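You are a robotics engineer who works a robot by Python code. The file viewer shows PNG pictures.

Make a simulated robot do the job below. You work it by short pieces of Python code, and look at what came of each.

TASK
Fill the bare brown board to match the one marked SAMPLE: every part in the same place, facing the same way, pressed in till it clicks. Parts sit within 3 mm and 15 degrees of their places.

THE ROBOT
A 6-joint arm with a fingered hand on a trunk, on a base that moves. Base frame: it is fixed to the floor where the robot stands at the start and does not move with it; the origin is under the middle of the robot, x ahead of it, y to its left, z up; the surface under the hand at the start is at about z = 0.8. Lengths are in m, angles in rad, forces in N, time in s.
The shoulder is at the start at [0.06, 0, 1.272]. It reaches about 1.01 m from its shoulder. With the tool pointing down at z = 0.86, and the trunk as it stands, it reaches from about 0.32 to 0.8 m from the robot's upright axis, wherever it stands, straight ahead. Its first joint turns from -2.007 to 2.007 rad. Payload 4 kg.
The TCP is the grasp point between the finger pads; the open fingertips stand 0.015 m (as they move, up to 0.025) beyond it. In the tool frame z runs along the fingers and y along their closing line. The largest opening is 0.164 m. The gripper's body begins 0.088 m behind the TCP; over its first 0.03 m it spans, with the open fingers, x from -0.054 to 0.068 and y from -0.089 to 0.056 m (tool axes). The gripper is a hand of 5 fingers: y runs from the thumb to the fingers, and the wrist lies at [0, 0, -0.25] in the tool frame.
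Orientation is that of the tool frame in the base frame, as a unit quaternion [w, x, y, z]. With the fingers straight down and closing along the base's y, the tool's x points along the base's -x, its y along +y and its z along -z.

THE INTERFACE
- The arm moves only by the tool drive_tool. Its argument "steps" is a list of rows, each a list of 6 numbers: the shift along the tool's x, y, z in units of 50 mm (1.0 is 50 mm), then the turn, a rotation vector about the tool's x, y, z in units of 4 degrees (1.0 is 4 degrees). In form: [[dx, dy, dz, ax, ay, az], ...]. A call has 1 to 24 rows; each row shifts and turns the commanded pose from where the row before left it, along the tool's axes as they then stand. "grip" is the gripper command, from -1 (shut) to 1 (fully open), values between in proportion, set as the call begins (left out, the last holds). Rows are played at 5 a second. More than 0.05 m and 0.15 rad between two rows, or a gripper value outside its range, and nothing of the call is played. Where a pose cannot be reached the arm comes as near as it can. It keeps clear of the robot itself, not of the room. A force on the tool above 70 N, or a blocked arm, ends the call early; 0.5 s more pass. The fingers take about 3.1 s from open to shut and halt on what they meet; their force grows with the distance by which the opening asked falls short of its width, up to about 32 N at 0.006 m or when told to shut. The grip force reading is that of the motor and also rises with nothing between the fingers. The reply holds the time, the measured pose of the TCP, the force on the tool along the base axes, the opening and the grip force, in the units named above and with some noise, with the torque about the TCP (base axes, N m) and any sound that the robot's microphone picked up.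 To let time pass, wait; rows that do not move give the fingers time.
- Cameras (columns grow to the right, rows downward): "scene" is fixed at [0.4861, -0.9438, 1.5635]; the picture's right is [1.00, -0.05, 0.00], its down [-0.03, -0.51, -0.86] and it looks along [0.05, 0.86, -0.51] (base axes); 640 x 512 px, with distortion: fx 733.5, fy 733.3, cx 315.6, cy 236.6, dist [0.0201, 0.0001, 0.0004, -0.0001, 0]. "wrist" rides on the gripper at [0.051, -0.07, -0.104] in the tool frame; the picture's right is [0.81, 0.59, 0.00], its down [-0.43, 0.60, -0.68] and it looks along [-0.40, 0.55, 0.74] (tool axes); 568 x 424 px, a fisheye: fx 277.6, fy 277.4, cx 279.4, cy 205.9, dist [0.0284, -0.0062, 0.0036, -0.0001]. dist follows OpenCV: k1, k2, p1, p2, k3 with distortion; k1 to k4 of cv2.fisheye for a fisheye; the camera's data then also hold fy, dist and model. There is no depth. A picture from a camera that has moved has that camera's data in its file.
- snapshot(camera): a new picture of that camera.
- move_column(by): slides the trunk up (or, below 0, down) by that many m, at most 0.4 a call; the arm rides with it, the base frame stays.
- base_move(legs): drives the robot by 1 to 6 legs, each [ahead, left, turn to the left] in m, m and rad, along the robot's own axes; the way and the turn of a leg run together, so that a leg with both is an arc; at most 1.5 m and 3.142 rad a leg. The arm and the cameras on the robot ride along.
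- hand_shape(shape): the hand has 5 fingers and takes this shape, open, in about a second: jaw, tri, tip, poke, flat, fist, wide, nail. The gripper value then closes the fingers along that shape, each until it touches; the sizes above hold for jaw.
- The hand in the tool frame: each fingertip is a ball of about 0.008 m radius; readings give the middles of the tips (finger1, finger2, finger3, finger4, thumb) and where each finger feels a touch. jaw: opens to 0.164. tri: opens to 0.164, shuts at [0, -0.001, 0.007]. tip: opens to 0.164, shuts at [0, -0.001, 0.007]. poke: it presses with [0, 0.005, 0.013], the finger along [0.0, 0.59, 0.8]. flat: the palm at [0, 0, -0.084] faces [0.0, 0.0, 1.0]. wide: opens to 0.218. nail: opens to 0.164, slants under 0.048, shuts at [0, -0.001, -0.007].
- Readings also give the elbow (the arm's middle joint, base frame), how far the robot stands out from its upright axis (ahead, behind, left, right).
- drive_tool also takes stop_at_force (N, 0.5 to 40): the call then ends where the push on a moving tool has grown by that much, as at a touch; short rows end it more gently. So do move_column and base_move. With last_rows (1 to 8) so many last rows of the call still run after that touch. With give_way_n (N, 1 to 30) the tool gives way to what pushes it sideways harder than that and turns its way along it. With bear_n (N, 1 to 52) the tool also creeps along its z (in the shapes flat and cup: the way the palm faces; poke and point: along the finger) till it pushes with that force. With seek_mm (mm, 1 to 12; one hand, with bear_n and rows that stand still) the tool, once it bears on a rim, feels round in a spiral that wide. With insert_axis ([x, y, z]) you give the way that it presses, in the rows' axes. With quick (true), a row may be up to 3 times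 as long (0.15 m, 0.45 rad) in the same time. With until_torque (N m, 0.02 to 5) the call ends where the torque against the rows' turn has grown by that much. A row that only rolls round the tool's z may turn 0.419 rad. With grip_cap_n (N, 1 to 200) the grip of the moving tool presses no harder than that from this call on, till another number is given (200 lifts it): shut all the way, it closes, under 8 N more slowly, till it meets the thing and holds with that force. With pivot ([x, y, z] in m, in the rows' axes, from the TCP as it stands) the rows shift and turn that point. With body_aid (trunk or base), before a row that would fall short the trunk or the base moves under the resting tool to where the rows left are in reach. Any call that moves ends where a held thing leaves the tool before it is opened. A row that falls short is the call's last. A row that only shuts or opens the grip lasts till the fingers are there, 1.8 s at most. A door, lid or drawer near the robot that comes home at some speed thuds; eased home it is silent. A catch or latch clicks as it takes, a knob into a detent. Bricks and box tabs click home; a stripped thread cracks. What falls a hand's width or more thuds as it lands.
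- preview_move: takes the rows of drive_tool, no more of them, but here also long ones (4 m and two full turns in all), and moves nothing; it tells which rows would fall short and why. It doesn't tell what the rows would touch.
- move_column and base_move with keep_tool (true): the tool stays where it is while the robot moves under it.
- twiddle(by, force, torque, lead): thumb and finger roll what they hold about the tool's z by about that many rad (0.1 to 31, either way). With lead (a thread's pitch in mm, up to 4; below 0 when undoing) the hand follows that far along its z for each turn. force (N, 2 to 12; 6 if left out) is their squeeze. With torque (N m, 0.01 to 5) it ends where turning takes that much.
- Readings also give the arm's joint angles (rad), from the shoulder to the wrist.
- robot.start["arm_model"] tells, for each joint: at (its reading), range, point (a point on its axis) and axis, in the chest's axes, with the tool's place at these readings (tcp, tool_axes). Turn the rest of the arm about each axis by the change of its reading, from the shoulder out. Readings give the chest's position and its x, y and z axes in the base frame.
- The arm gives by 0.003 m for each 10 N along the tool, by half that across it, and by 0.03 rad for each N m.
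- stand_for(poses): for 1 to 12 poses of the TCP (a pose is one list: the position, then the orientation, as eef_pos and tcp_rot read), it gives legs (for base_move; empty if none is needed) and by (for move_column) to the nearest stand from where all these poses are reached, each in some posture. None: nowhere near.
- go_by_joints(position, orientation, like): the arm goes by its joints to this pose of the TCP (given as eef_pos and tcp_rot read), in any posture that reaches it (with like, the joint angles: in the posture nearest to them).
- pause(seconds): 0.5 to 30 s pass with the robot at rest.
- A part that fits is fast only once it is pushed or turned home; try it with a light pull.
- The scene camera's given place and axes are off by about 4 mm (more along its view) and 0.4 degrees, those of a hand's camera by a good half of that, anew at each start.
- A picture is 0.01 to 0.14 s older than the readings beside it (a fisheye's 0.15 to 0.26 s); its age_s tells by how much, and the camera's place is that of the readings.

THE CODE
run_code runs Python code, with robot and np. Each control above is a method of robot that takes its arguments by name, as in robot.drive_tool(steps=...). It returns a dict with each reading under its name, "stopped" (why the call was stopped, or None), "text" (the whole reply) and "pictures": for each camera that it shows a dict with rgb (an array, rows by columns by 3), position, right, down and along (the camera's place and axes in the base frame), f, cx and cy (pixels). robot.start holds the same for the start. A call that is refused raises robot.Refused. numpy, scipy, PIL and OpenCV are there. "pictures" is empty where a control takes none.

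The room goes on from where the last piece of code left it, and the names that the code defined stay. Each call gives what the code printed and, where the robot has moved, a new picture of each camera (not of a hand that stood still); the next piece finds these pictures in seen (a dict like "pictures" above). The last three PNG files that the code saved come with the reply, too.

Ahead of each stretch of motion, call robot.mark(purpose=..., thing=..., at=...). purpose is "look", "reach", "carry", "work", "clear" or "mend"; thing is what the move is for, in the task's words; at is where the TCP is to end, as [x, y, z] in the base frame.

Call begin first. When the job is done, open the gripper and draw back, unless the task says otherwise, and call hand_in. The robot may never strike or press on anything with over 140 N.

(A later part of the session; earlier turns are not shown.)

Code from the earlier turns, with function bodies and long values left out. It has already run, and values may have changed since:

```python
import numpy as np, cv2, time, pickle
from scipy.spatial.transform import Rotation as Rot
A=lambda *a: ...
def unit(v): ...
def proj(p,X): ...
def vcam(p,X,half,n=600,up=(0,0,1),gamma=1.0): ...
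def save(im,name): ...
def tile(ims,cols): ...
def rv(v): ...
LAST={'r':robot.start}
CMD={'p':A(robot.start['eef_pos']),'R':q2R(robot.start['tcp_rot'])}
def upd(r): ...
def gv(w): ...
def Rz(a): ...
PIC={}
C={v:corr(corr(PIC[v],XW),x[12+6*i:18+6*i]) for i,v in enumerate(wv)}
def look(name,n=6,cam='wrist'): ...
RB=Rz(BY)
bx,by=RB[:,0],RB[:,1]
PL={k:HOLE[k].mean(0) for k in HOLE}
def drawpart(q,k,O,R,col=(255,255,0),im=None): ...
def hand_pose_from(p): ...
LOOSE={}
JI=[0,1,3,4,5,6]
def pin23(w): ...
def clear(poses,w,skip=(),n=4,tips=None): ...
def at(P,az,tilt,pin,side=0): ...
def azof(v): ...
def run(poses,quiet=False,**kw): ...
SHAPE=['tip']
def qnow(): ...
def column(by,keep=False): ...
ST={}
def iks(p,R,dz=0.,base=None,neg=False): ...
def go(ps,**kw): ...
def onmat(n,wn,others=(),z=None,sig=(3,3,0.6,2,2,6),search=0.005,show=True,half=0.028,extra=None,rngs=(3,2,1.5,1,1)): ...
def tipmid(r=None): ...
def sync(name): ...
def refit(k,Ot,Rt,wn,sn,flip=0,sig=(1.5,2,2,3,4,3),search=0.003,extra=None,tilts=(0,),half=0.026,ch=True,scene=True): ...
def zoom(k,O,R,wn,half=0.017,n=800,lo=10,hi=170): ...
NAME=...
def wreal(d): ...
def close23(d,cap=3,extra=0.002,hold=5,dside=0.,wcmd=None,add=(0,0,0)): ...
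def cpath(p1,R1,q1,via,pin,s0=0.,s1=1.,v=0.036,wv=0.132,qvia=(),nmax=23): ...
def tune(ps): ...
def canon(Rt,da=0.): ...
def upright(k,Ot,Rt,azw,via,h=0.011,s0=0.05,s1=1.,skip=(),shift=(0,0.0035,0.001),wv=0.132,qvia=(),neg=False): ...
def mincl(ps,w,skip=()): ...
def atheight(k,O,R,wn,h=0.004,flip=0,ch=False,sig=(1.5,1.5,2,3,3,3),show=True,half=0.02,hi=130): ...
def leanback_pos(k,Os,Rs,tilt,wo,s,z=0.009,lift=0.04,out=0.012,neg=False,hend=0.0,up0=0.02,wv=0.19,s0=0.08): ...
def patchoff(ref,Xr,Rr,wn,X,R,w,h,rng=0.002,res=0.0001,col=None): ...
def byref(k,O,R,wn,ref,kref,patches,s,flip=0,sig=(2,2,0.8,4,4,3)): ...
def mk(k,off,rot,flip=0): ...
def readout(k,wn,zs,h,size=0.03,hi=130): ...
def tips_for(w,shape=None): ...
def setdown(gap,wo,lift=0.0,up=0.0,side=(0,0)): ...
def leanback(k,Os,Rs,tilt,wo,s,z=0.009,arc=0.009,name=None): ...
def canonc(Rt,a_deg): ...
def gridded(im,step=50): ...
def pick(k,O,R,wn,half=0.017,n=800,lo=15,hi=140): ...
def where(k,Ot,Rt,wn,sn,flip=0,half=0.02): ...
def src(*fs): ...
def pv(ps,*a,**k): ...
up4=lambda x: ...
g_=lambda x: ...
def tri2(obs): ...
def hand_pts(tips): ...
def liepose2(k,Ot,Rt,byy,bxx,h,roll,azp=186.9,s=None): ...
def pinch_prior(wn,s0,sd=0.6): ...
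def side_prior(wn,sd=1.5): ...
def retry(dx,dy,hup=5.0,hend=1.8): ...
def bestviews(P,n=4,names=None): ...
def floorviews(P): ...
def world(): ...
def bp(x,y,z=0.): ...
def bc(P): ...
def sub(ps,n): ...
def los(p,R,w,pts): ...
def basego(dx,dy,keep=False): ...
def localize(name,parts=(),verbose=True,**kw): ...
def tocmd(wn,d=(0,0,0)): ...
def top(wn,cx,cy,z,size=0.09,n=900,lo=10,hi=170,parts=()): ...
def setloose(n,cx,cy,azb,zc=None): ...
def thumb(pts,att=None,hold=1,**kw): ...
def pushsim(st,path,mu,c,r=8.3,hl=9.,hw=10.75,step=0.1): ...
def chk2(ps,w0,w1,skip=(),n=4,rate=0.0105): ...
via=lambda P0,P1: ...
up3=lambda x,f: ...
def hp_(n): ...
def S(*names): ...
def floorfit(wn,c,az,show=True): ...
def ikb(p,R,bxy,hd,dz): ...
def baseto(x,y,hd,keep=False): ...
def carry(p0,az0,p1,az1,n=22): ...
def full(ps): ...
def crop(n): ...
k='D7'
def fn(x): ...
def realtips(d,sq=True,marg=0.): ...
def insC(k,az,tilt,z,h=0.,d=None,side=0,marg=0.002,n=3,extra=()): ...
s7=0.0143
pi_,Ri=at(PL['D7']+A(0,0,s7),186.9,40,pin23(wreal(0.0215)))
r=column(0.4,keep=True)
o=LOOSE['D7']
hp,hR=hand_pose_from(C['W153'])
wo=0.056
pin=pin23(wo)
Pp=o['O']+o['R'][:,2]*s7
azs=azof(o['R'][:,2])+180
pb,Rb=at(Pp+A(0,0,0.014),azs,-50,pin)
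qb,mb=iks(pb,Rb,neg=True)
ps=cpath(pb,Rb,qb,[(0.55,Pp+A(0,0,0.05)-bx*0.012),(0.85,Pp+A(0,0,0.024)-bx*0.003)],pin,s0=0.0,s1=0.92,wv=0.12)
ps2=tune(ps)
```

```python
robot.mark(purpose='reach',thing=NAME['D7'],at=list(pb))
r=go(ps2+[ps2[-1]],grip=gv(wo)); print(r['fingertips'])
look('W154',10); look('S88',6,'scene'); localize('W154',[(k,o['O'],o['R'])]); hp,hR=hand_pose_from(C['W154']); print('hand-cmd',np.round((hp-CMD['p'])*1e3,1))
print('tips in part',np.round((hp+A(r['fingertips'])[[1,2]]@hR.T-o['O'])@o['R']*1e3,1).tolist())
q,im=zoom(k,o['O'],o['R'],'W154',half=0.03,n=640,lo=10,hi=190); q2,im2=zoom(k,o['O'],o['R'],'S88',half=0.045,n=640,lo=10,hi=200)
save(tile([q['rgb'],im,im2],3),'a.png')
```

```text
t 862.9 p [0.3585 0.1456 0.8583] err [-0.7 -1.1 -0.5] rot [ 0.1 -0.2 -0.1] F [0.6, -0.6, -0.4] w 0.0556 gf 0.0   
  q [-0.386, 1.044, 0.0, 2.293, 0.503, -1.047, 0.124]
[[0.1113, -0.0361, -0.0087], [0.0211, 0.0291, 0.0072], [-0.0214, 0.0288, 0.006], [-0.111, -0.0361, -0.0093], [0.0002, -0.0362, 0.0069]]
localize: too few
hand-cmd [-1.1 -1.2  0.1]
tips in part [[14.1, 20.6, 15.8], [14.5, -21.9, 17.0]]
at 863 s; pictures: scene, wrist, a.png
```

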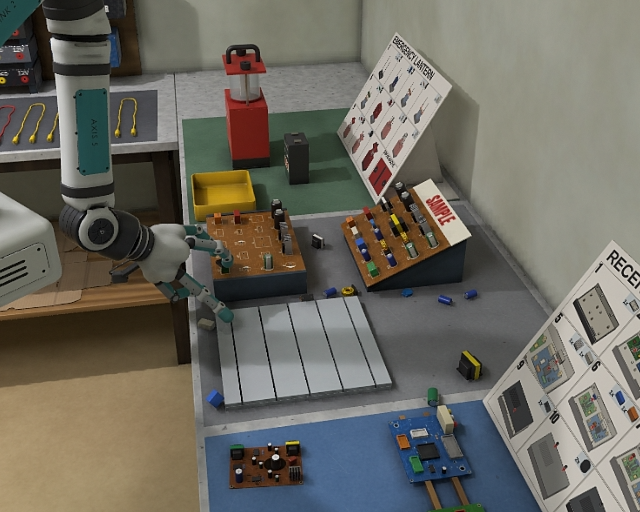

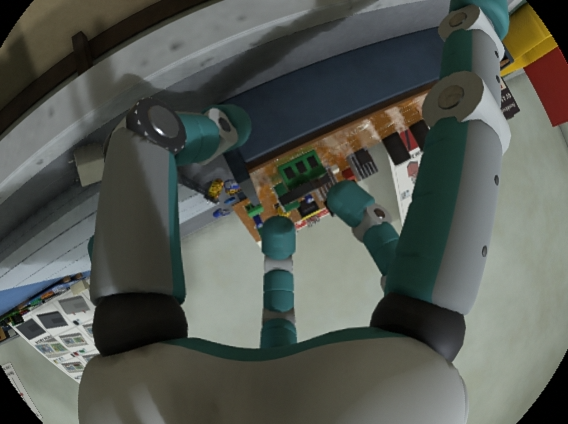

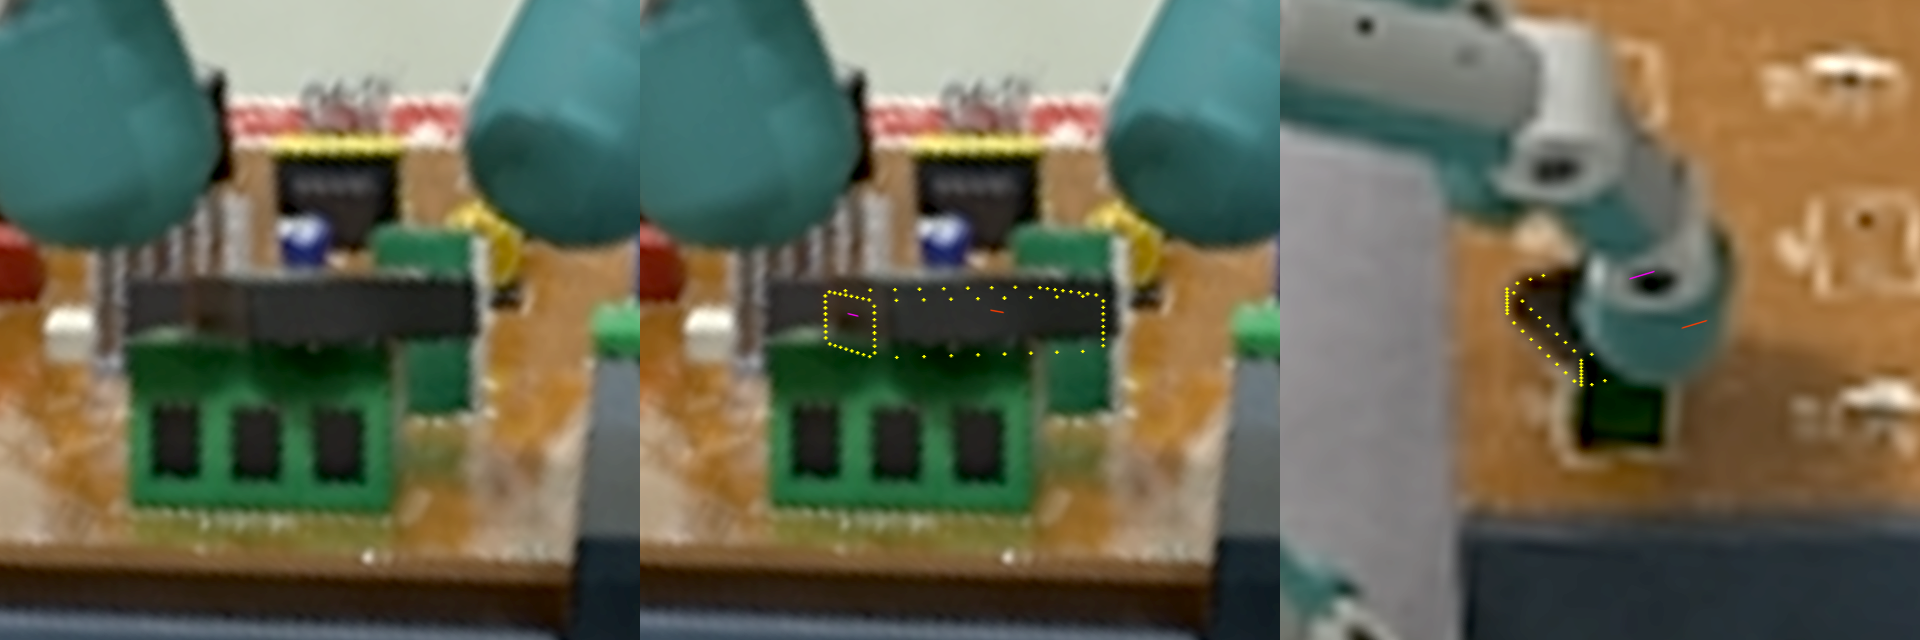

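```python
def shiftcam(wn,d):
    C[wn]=dict(C[wn])
    for kk in ('position','tcp'):
        if kk in C[wn]: C[wn][kk]=A(C[wn][kk])+A(d)
al=unit(o['O']-C['W154']['position']); lf=unit(np.cross(A(0,0,1),al)); shiftcam('W154',lf*0.00095+A(0,0,-0.0011))
hp,hR=hand_pose_from(C['W154']); T_=hp+A(r['fingertips'])@hR.T
print('hand-cmd',np.round((hp-CMD['p'])*1e3,1),'tips in part',np.round((T_[[1,2]]-o['O'])@o['R']*1e3,1).tolist())
def ballview(n,X,T_,half=0.035,nn=800,gamma=0.7,parts=()):
    q=vcam(C[n],X,half,nn,gamma=gamma); im=q['rgb'].copy()
    for kk,O_,R_ in parts: im=drawpart(q,kk,O_,R_,im=im)
    for t in T_:
        u=proj(q,t[None])[0]; d=np.linalg.norm(t-q['position']); rad=np.linalg.norm(proj(q,(t+A(q['right'])*0.008)[None])[0]-u)
        if np.abs(u).max()<3000: cv2.circle(im,(int(u[0]),int(u[1])),int(rad),(255,0,255),1)
    return im
pr=[('D7',o['O'],o['R']),('J20',PL['J20'],RB)]
save(tile([ballview('W154',Pp+A(0,0,0.006),T_,parts=pr),ballview('S88',Pp+A(0,0,0.006),T_,parts=pr)],2),'a.png')
```

```text
hand-cmd [-1.4 -0.3 -1. ] tips in part [[13.0, 21.5, 15.5], [13.4, -21.0, 16.7]]
at 863 s; pictures: a.png
```

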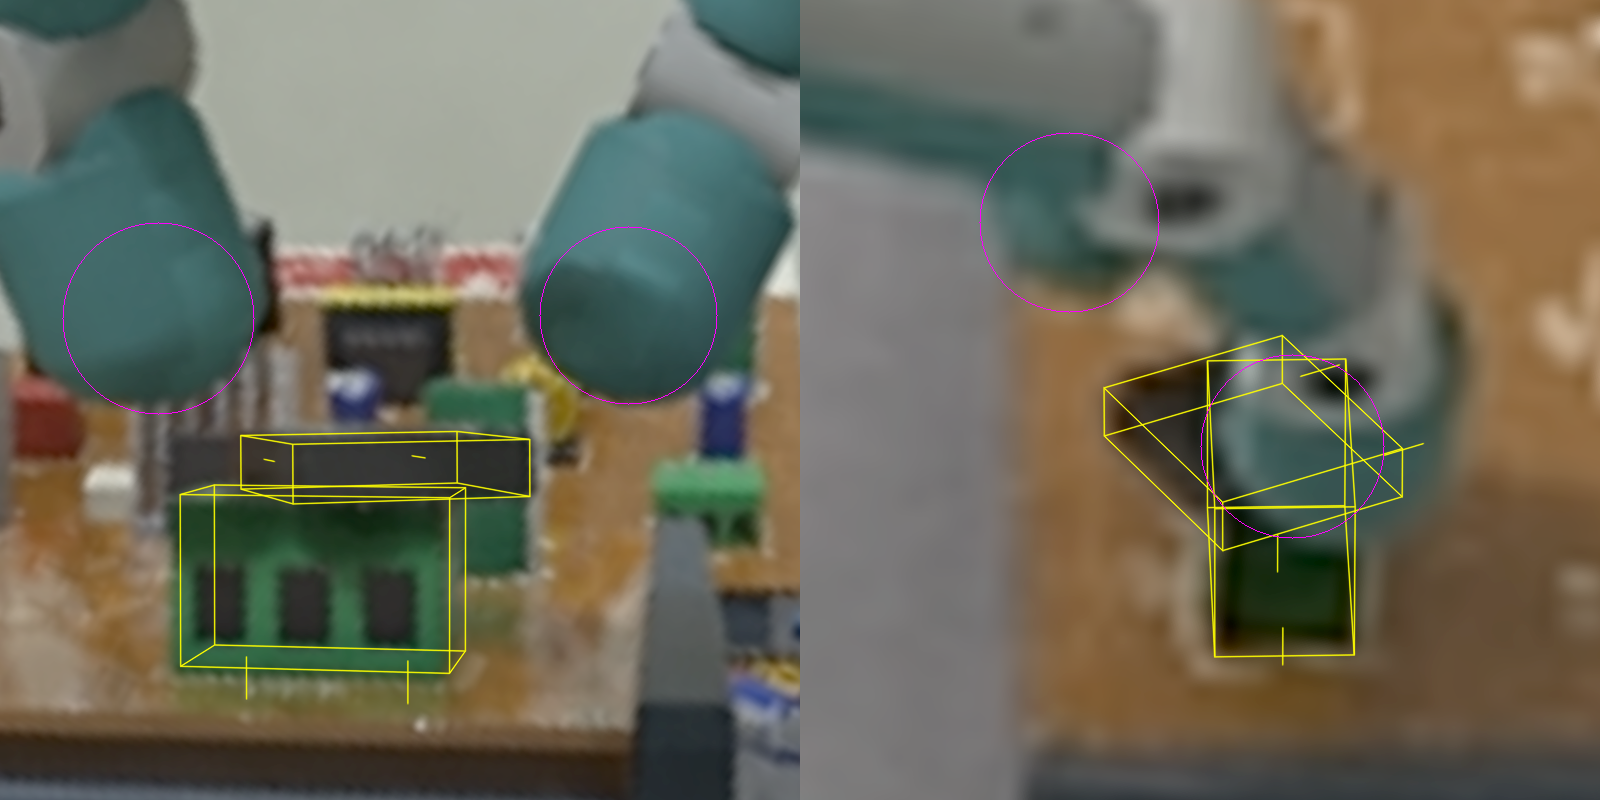

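```python
sync('W154'); Rc=CMD['R']; p0=CMD['p'].copy(); d=A(0,0,-0.0130)-o['R'][:,2]*0.0012
ps=[(p0+d*s,Rc) for s in (0.4,0.8,1,1)]
robot.mark(purpose='reach',thing=NAME['D7'],at=list(ps[-1][0]))
r=run(ps); look('W155',6)
if max(abs(A(r['mean force'] if 'mean force' in r else r['wrist_force'])))<1.5 and not r.get('touch'):
    r=close23(0.0215,3.5,extra=0.0025)
look('W156',8)
tocmd('W155'); tocmd('W156')
save(tile([ballview(n,Pp,[],parts=pr[:1],half=0.028) for n in ('W155','W156')],2),'a.png')
```

```text
t 864.0 p [0.3589 0.1458 0.8471] err [ 0.1 -1.3  2.3] rot [ 0.2 -0.2 -0.1] F [-0.8, 0.2, 1.2] w 0.0556 gf 0.1   {2: [16.8, 30.9, 15.8]}
moved [-1.5 -0.  -0.9] [-0.  0.  0.]
moved [-1.5 -0.  -0.9] [0. 0. 0.]
at 864 s; pictures: scene, wrist, a.png
```

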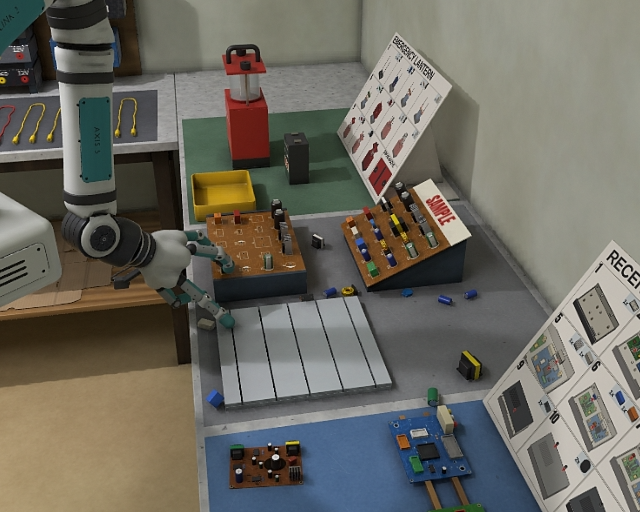

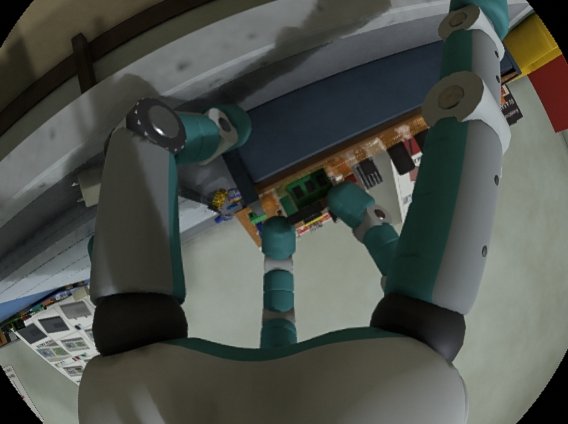

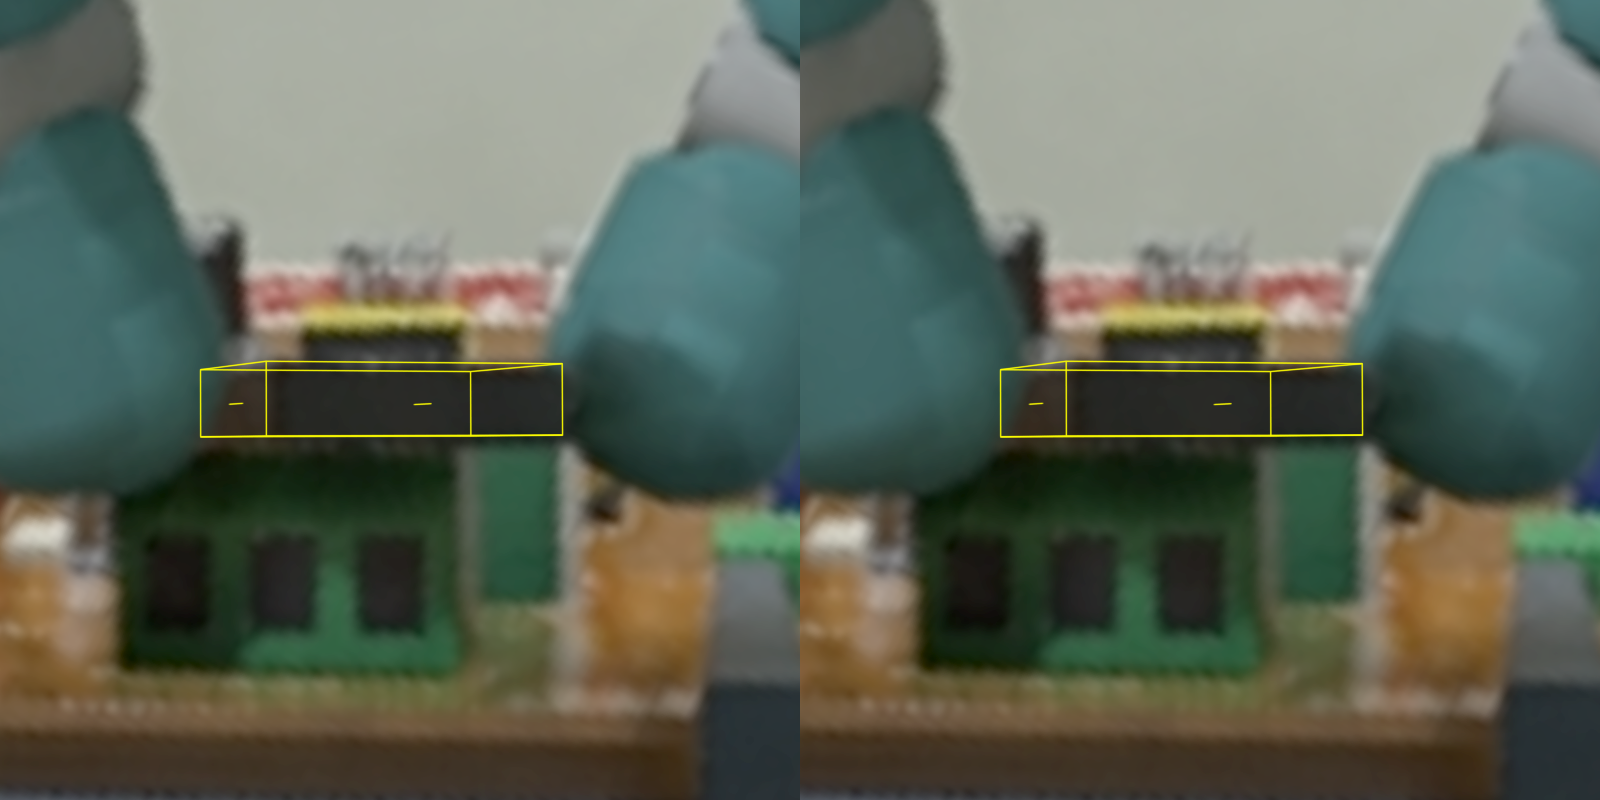

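```python
robot.mark(purpose='reach',thing=NAME['D7'],at=list(CMD['p']))
r=close23(0.0215,3.5,extra=0.002,add=(0,0,0.0002))
look('W156',8); look('S89',6,'scene'); tocmd('W156')
hp,hR=hand_pose_from(C['W156']); T_=hp+A(r['fingertips'])@hR.T; print('tips in part',np.round((T_[[1,2]]-o['O'])@o['R']*1e3,1).tolist())
save(tile([ballview('W156',Pp,T_[[1,2]],parts=pr[:1],half=0.028),ballview('S89',Pp,T_[[1,2]],parts=pr[:1],half=0.028)],2),'a.png')
```

```text
t 865.7 p [0.3628 0.1481 0.8531] err [ 0.2 -1.6  2.6] rot [ 0.1 -0.3  0. ] F [-2.0, 1.8, 1.7] w 0.0368 gf 4.0   {2: [14.8, 23.4, 12.8], 3: [-8.4, 20.4, 6.0]}
  tips [[19.9, 23.2, 7.1], [-14.2, 19.4, 6.3], [-0.1, -21.0, 4.8]]
moved [-1.3  1.1 -2.2] [0. 0. 0.]
tips in part [[1.3, 20.4, 13.6], [-1.3, -13.7, 16.6]]
at 871 s; pictures: scene, wrist, a.png
```

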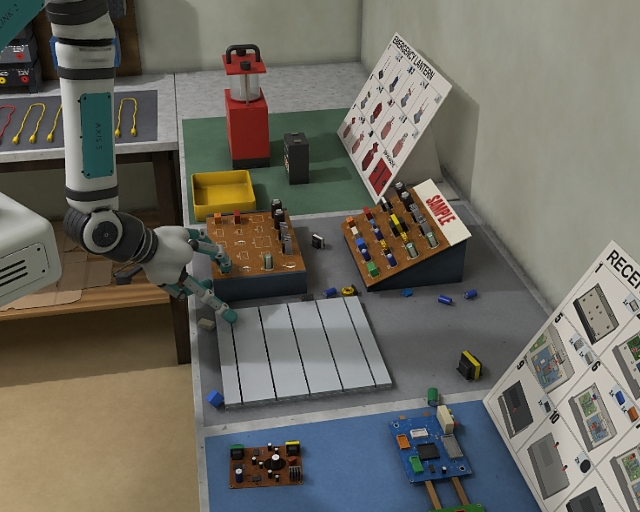

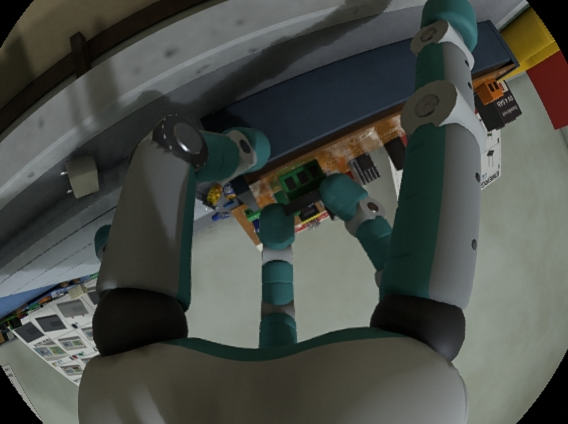

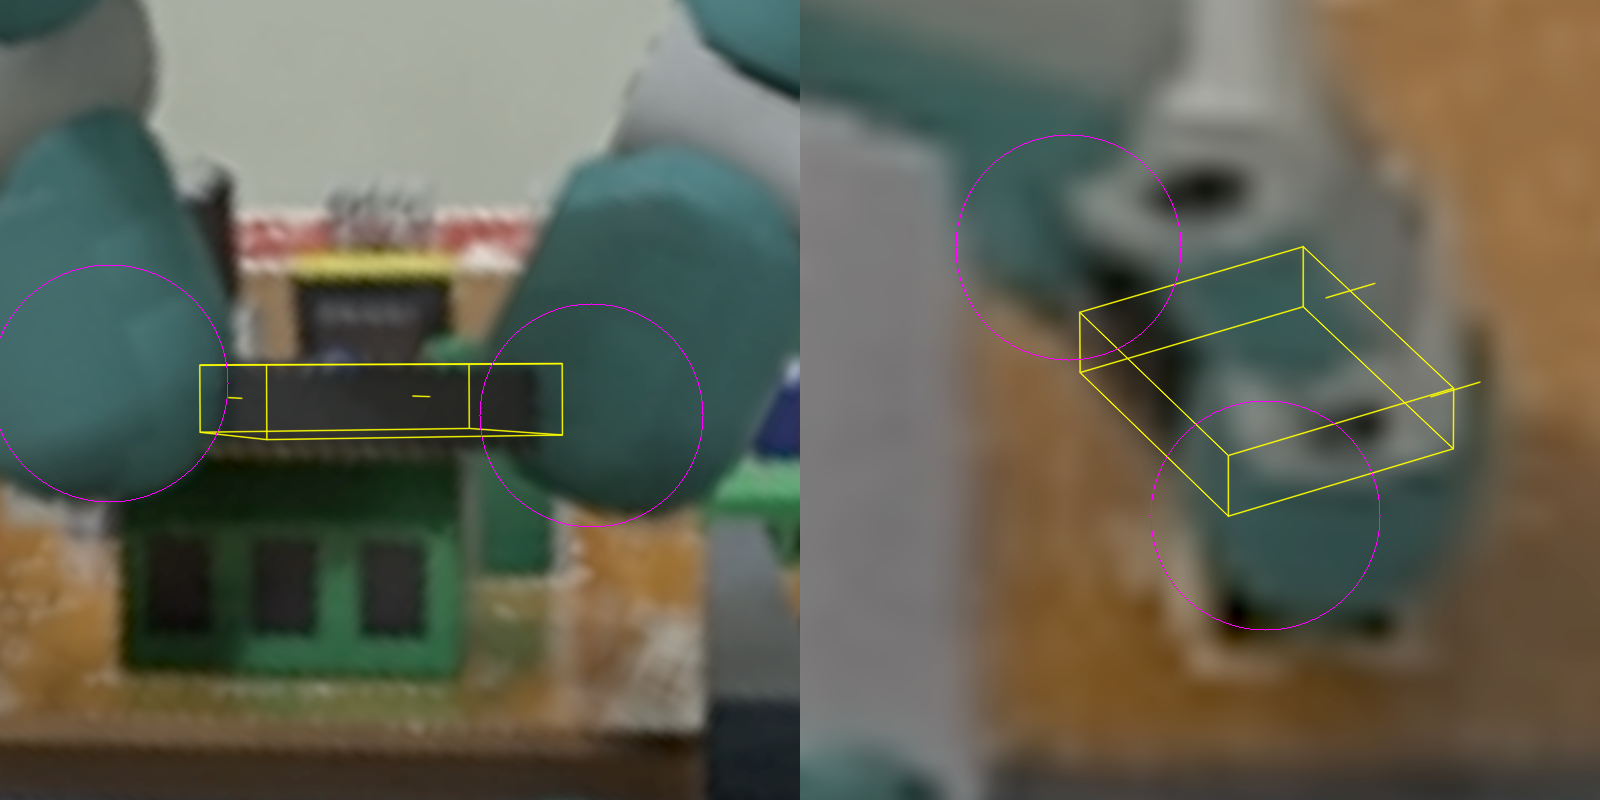

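```python
Rc=CMD['R']; p0=CMD['p'].copy()
robot.mark(purpose='carry',thing=NAME['D7'],at=list(p0+A(0,0,0.006)))
r=run([(p0+A(0,0,h/1e3),Rc) for h in (2,4,6,6,6)]); print(np.round(A(r['fingertips'])[[1,2,4]]*1e3,1).tolist())
look('W157',8); look('S90',6,'scene'); tocmd('W157')
hp,hR=hand_pose_from(C['W157']); T_=hp+A(r['fingertips'])@hR.T
save(tile([ballview('W157',Pp+A(0,0,0.004),T_[[1,2]],half=0.028,gamma=0.55),ballview('S90',Pp+A(0,0,0.004),T_[[1,2]],half=0.028)],2),'a.png')
```

```text
t 872.3 p [0.364  0.1486 0.8582] err [ 1.4 -1.1  1.7] rot [-0.  -0.2 -0.1] F [-0.03, -0.11, -0.04] w 0.0362 gf 3.3   {2: [12.2, 20.7, 6.3], 3: [-10.2, 19.3, 5.9]}
[[17.7, 21.2, 5.3], [-16.3, 18.7, 5.7], [-0.1, -21.0, 4.8]]
moved [-1.8  0.5 -0.2] [-0.  0.  0.]
at 877 s; pictures: scene, wrist, a.png
```

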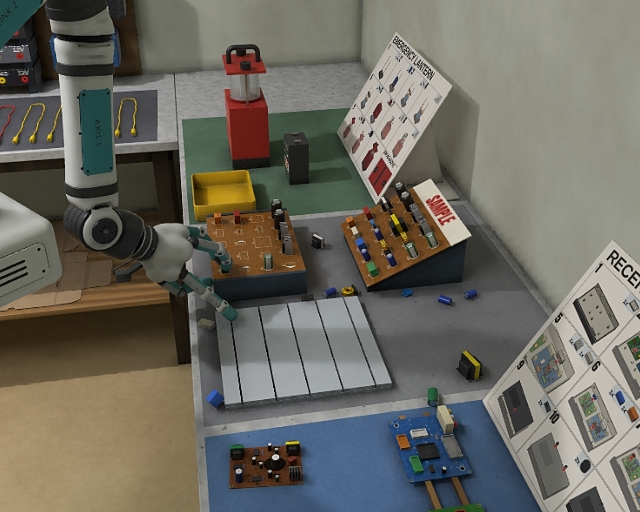

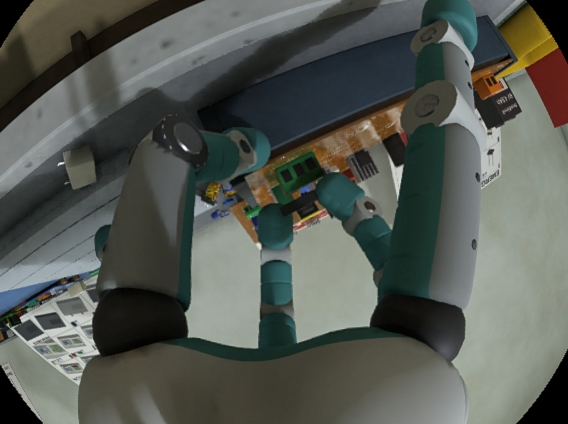

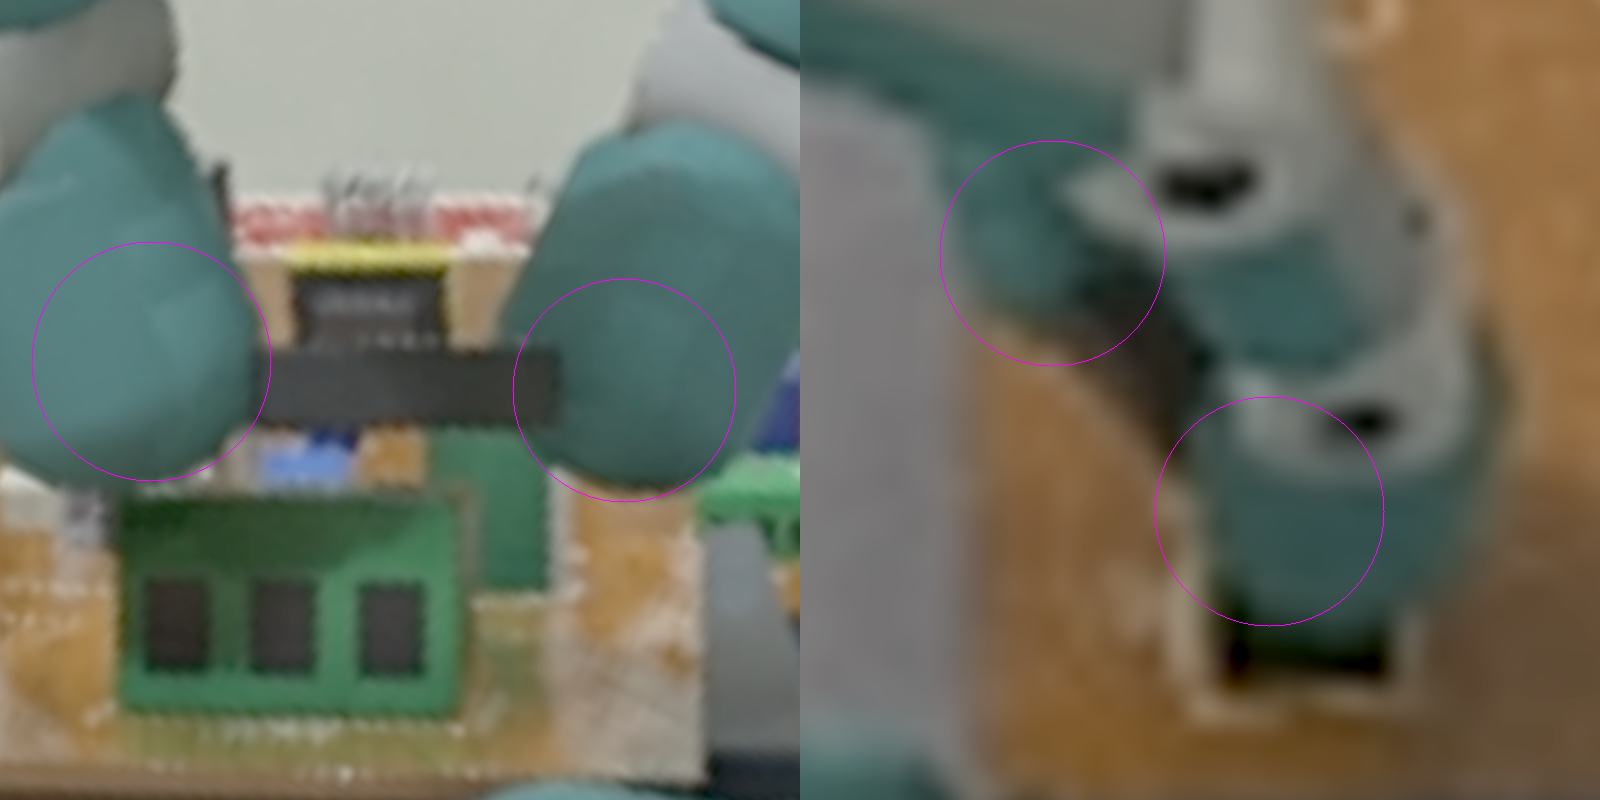

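```python
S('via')
hp,hR=hand_pose_from(C['W157'])
Rt=canon(hR.T@o['R']); tm=tipmid(); Ot=tm-Rt[:,2]*0.0145-Rt[:,0]*0.0002*np.sign((hR@Rt)[2,0])
print(np.round(Rt,2),np.round(Ot*1e3,1))
LOOSE.pop('D7')
def via7(P0,P1): return [(0.12,P0+A(0,0,0.02)-bx*0.004),(0.4,0.65*P0+0.35*P1+A(0,0,0.05)-bx*0.03),(0.75,0.2*P0+0.8*P1+A(0,0,0.035)-bx*0.008)]
ps,flip,Ot2,ok=upright(k,Ot,Rt,187,via7,h=0.011,neg=True,shift=(0,0.002,0.0005),wv=0.14)
TT=A(LAST['r']['fingertips']); print(len(ps),clear(ps,0.036,n=6,tips=TT))
```

```text
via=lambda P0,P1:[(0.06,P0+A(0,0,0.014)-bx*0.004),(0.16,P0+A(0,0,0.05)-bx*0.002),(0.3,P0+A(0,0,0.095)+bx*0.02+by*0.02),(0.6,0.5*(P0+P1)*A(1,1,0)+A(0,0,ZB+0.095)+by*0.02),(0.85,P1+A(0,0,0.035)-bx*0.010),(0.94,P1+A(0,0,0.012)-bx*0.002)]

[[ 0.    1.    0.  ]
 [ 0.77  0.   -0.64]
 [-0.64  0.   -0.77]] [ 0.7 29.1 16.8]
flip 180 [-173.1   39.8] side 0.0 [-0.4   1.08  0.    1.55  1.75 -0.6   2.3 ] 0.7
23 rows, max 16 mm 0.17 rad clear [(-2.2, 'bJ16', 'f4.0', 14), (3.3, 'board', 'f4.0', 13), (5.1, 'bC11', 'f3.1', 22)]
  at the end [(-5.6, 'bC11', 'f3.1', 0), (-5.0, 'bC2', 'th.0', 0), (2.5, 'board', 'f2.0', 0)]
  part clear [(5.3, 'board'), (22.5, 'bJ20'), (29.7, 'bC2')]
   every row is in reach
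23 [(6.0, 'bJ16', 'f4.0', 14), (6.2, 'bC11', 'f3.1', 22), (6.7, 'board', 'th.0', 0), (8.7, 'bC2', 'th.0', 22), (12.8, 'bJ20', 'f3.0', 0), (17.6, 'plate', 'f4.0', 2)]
at 880 s; pictures: scene, wrist
```

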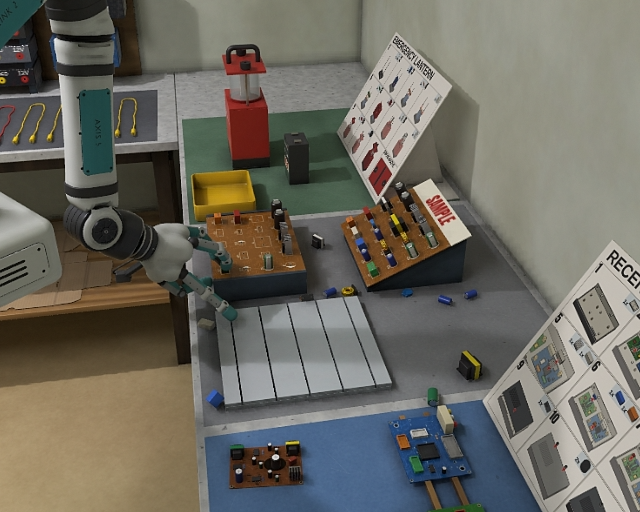

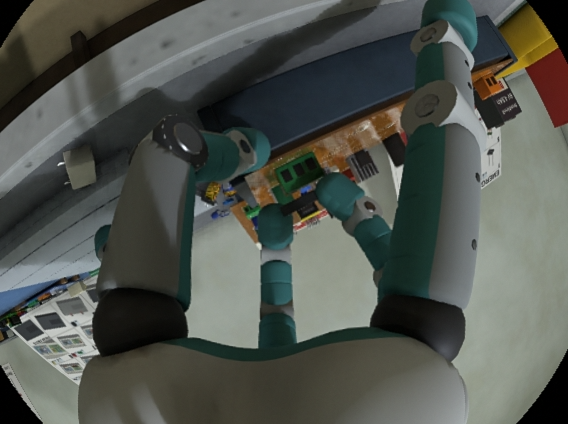

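```python
def via7(P0,P1): return [(0.12,P0+A(0,0,0.02)-bx*0.004),(0.4,0.65*P0+0.35*P1+A(0,0,0.06)-bx*0.03),(0.72,0.2*P0+0.8*P1+A(0,0,0.048)-bx*0.010),(0.92,P1+A(0,0,0.012))]
ps,flip,Ot2,ok=upright(k,Ot,Rt,187,via7,h=0.011,neg=True,shift=(0,0.001,0.0003),wv=0.14)
cl=clear(ps,0.036,n=4,tips=TT); print(cl)
if ok and cl[0][0]>3:
    robot.mark(purpose='carry',thing=NAME['D7'],at=list(ps[-1][0]))
    r=go(ps+[ps[-1]],grip_cap_n=4.5); print(np.round(A(r['fingertips'])*1e3,1).tolist())
    O,R=where(k,Ot2,Rt,'W158','S91',flip)
```

```text
flip 180 [-173.1   39.8] side 0.0 [-0.4   1.08  0.    1.55  1.75 -0.6   2.29] 0.71
23 rows, max 17 mm 0.17 rad clear [(6.0, 'board', 'th.0', 0), (6.1, 'bC11', 'f3.1', 22), (6.1, 'bJ16', 'f4.0', 14)]
  at the end [(-4.7, 'bC11', 'f3.1', 0), (-4.2, 'bC2', 'th.0', 0), (3.3, 'board', 'f2.0', 0)]
  part clear [(6.1, 'board'), (22.3, 'bJ20'), (26.4, 'bC2')]
   every row is in reach
[(6.7, 'board', 'th.0', 0), (7.2, 'bC11', 'f3.1', 22), (9.3, 'bC2', 'th.0', 22), (10.9, 'bJ16', 'f4.0', 14)]
t 886.8 p [0.4586 0.3104 0.8877] err [ 0.9 -2.1  1.6] rot [-0.1 -0.2 -0.1] F [0.5, 0.5, -0.1] w 0.0359 gf 4.6   {2: [11.2, 19.0, 6.1], 3: [-11.4, 19.0, 5.4]}
  q [-0.401, 1.066, 0.0, 1.571, 1.742, -0.609, 2.309]
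[[95.6, -30.8, 2.0], [18.4, 19.3, 5.6], [-16.6, 19.9, 6.1], [-95.2, -31.1, 2.1], [0.0, -20.3, 3.8]]
localize n 8 ['C15', 'C19', 'F17', 'L6', 'T8', 'V12'] shift mm [ 2.23 -0.71 -0.52] rot mrad [-1.7  0.8  1.7] px med 0.10 max 0.41 
hand-cmd [2.8 0.4 1.5]
off mm [ 2.9 -0.  12.5] pins [ 2.9 -0.   8.5] rot deg [-0.1 -0.2  0. ]
at 894 s; pictures: scene, wrist, a.png
```

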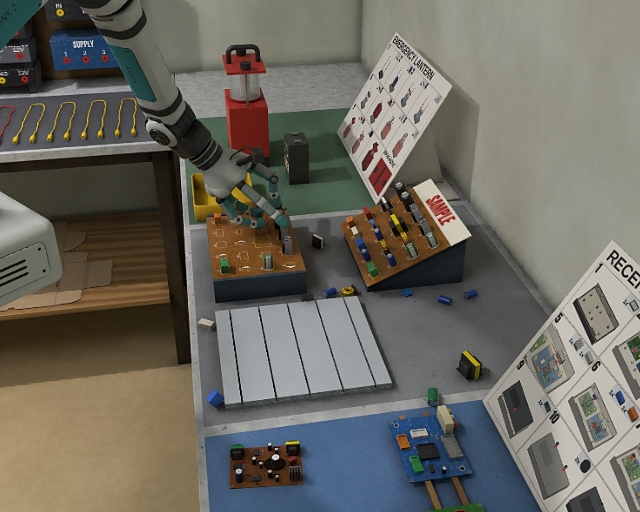

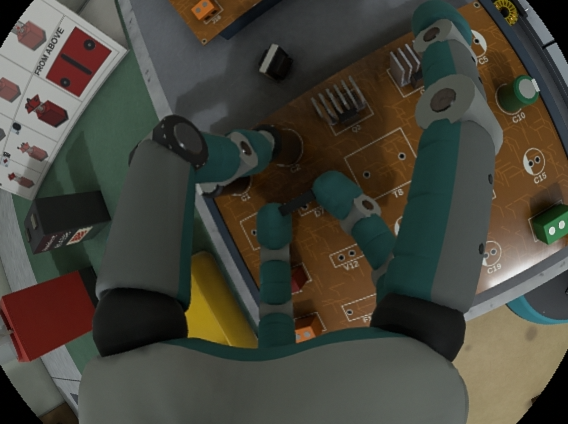

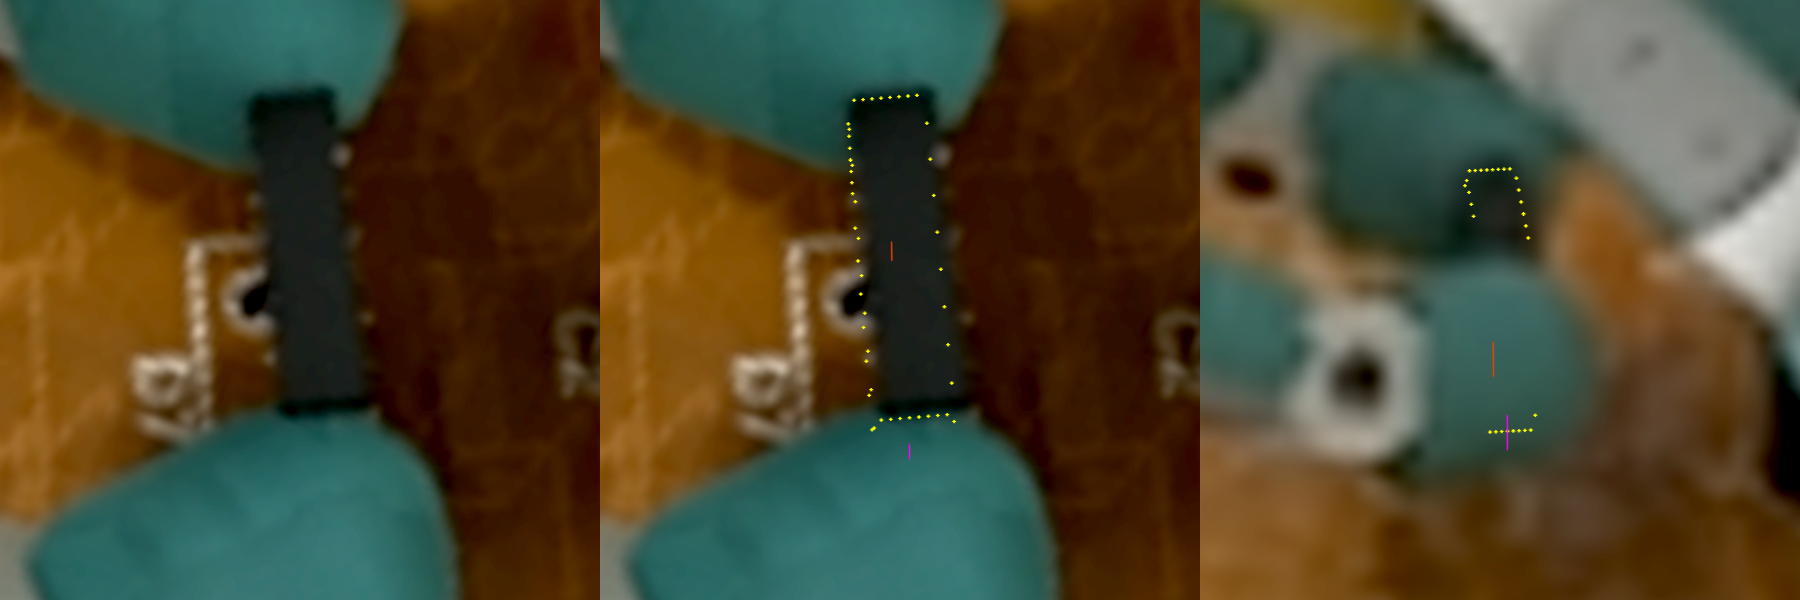

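```python
sync('W158')
O,R,Ot3,Rt3=refit(k,Ot2,Rt,'W158','S91',flip,sig=(1.5,1.5,1.5,2,3,2),search=0.0015,ch=False,scene=False)
q,im=zoom(k,O,R,'W158',half=0.015,n=900,lo=12,hi=70); q2,im2=zoom(k,O,R,'S91',half=0.02,n=900,lo=10,hi=120)
save(tile([im,q2['rgb']],2),'a.png')
print(np.round(R.T@(C['W158']['position']-O)*1e3,1),np.round(R.T@(C['S91']['position']-O)*1e3,1))
```

```text
fit [ 0.22 -0.18  1.09 -1.47  0.68  1.17] sd [0.15 0.56 1.13 1.48 0.92 1.04] n [44]
 score 0.44 base [0.4502 0.3111 0.8582] axis [-0.0115 -0.025   0.9996] yaz -81.9 | tool: base [ 0.4 26.9 15.9] axis [ 0.0258 -0.6305 -0.7758]
off mm [ 3.4  0.2 13.7] pins [3.5 0.3 8.7] rot deg [ 1.3 -0.8  1.2]
[  3.4  46.6 156.9] [ 132.8 1227.8  738.2]
at 894 s; pictures: a.png
```

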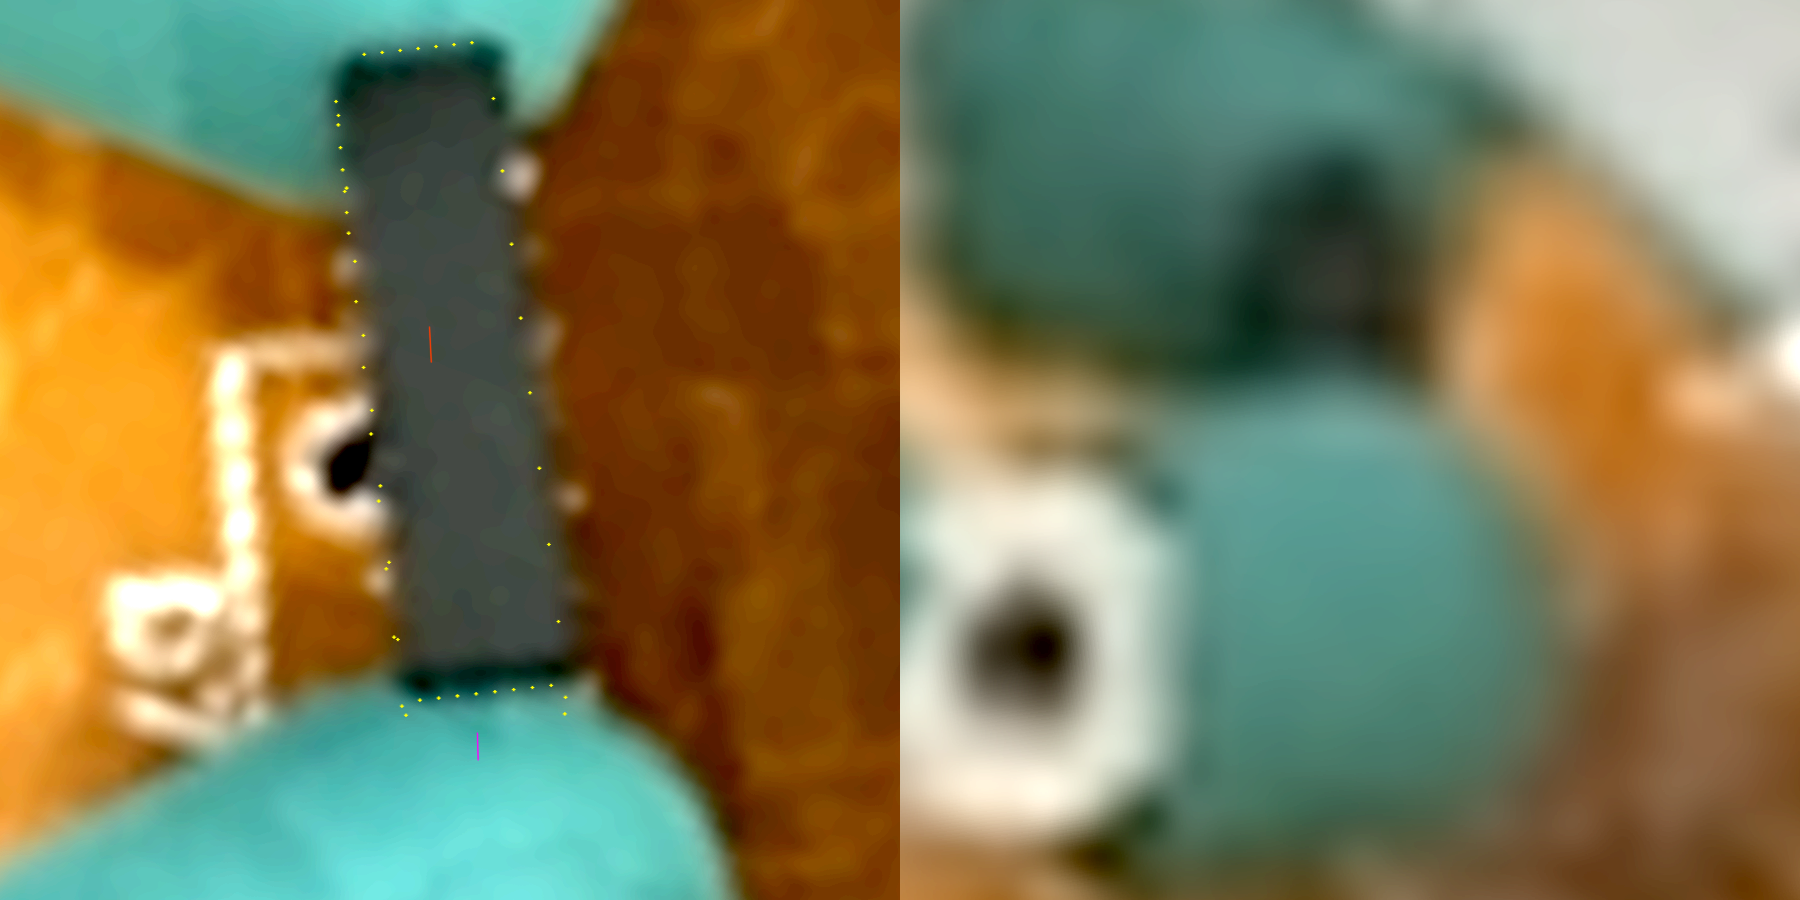

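```python
def aim(k,O,R,wn,flip,bias=(0,0),rot=0.8,zp=0.004):
    """sets ST['zero']: the commanded hand pose at which the held part's base is on the board"""
    hp,hR=hand_pose_from(C[wn]); dR=rv(Rot.from_matrix(RB@Rz(flip)@R.T).as_rotvec()*rot)
    pins=O-R[:,2]*zp; goal=PL[k]+RB@A(bias[0],bias[1],0)/1e3-A(0,0,zp); pc,Rc=PIC[wn]['cmd']
    ST['zero']=(goal+dR@(hp-pins)+(pc-hp),dR@Rc); return (O-PL[k])[2]*1e3
h=aim(k,O,R,'W158',flip,bias=(-0.1,0)); print(h)
p0,R_=ST['zero']; ps=[(p0+A(0,0,x/1e3),R_) for x in (10.5,7.5,5.6)]; ps[0]=(0.35*CMD['p']+0.65*(p0+A(0,0,0.0105)),R_)
print(clear([(p0+A(0,0,0.002),R_)],0.036,n=3,tips=A(LAST['r']['fingertips'])),clear([(p0+A(0,0,-0.002),R_)],0.036,n=3,tips=A(LAST['r']['fingertips'])))
robot.mark(purpose='carry',thing=NAME[k],at=list(p0))
r=run(ps+[ps[-1]]*2)
look('W159',6); localize('W159',[(k,PL[k],RB)]); hp,hR=hand_pose_from(C['W159']); print('hand-cmd',np.round((hp-CMD['p'])*1e3,1))
O,R,Ot4,Rt4=refit(k,Ot3,Rt3,'W159','S91',flip,sig=(1,0.6,0.6,1,1,2),search=0.001,ch=False,scene=False)
q,im=zoom(k,O,R,'W159',half=0.015,n=800,lo=12,hi=90)
for s in (-1,1):
    u=proj(q,(PL[k]+by*s*0.0075)[None])[0]; cv2.drawMarker(im,(int(u[0]),int(u[1])),(0,255,255),cv2.MARKER_CROSS,15,1)
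save(im,'a.png'); print(np.round(R.T@(C['W159']['position']-O)*1e3,1))
```

```text
13.652532061314893
[(-2.6, 'bC11', 'f3.1', 0), (-0.1, 'bC2', 'th.0', 0), (5.7, 'board', 'f3.0', 0)] [(-6.6, 'bC11', 'f3.1', 0), (-4.0, 'bC2', 'th.0', 0), (1.7, 'board', 'f3.0', 0)]
t 895.8 p [0.4555 0.3116 0.8804] err [-1.8 -1.   1. ] rot [-0.1 -0.3 -0.1] F [0.47, 0.34, 0.9] w 0.0359 gf 4.0   {2: [11.3, 18.7, 5.5], 3: [-11.0, 17.7, 5.9]}
localize n 8 ['C15', 'C19', 'F17', 'L6', 'T8', 'V12'] shift mm [ 1.59  0.85 -0.47] rot mrad [0.3 1.  0.2] px med 0.13 max 0.41 
hand-cmd [ 0.2 -0.1  0.3]
fit [-0.31  0.    0.19 -0.38 -0.08 -0.69] sd [0.18 0.25 0.53 0.86 0.78 1.09] n [39]
 score 0.36 base [0.4468 0.3107 0.8506] axis [-0.0015 -0.0139  0.9999] yaz -83.6 | tool: base [ 0.2 26.8 15.6] axis [ 0.0324 -0.6315 -0.7747]
off mm [0.  0.2 6.1] pins [0.1 0.3 1.1] rot deg [ 0.8 -0.2 -0.5]
[  3.   45.8 156.9]
at 898 s; pictures: scene, wrist, a.png
```

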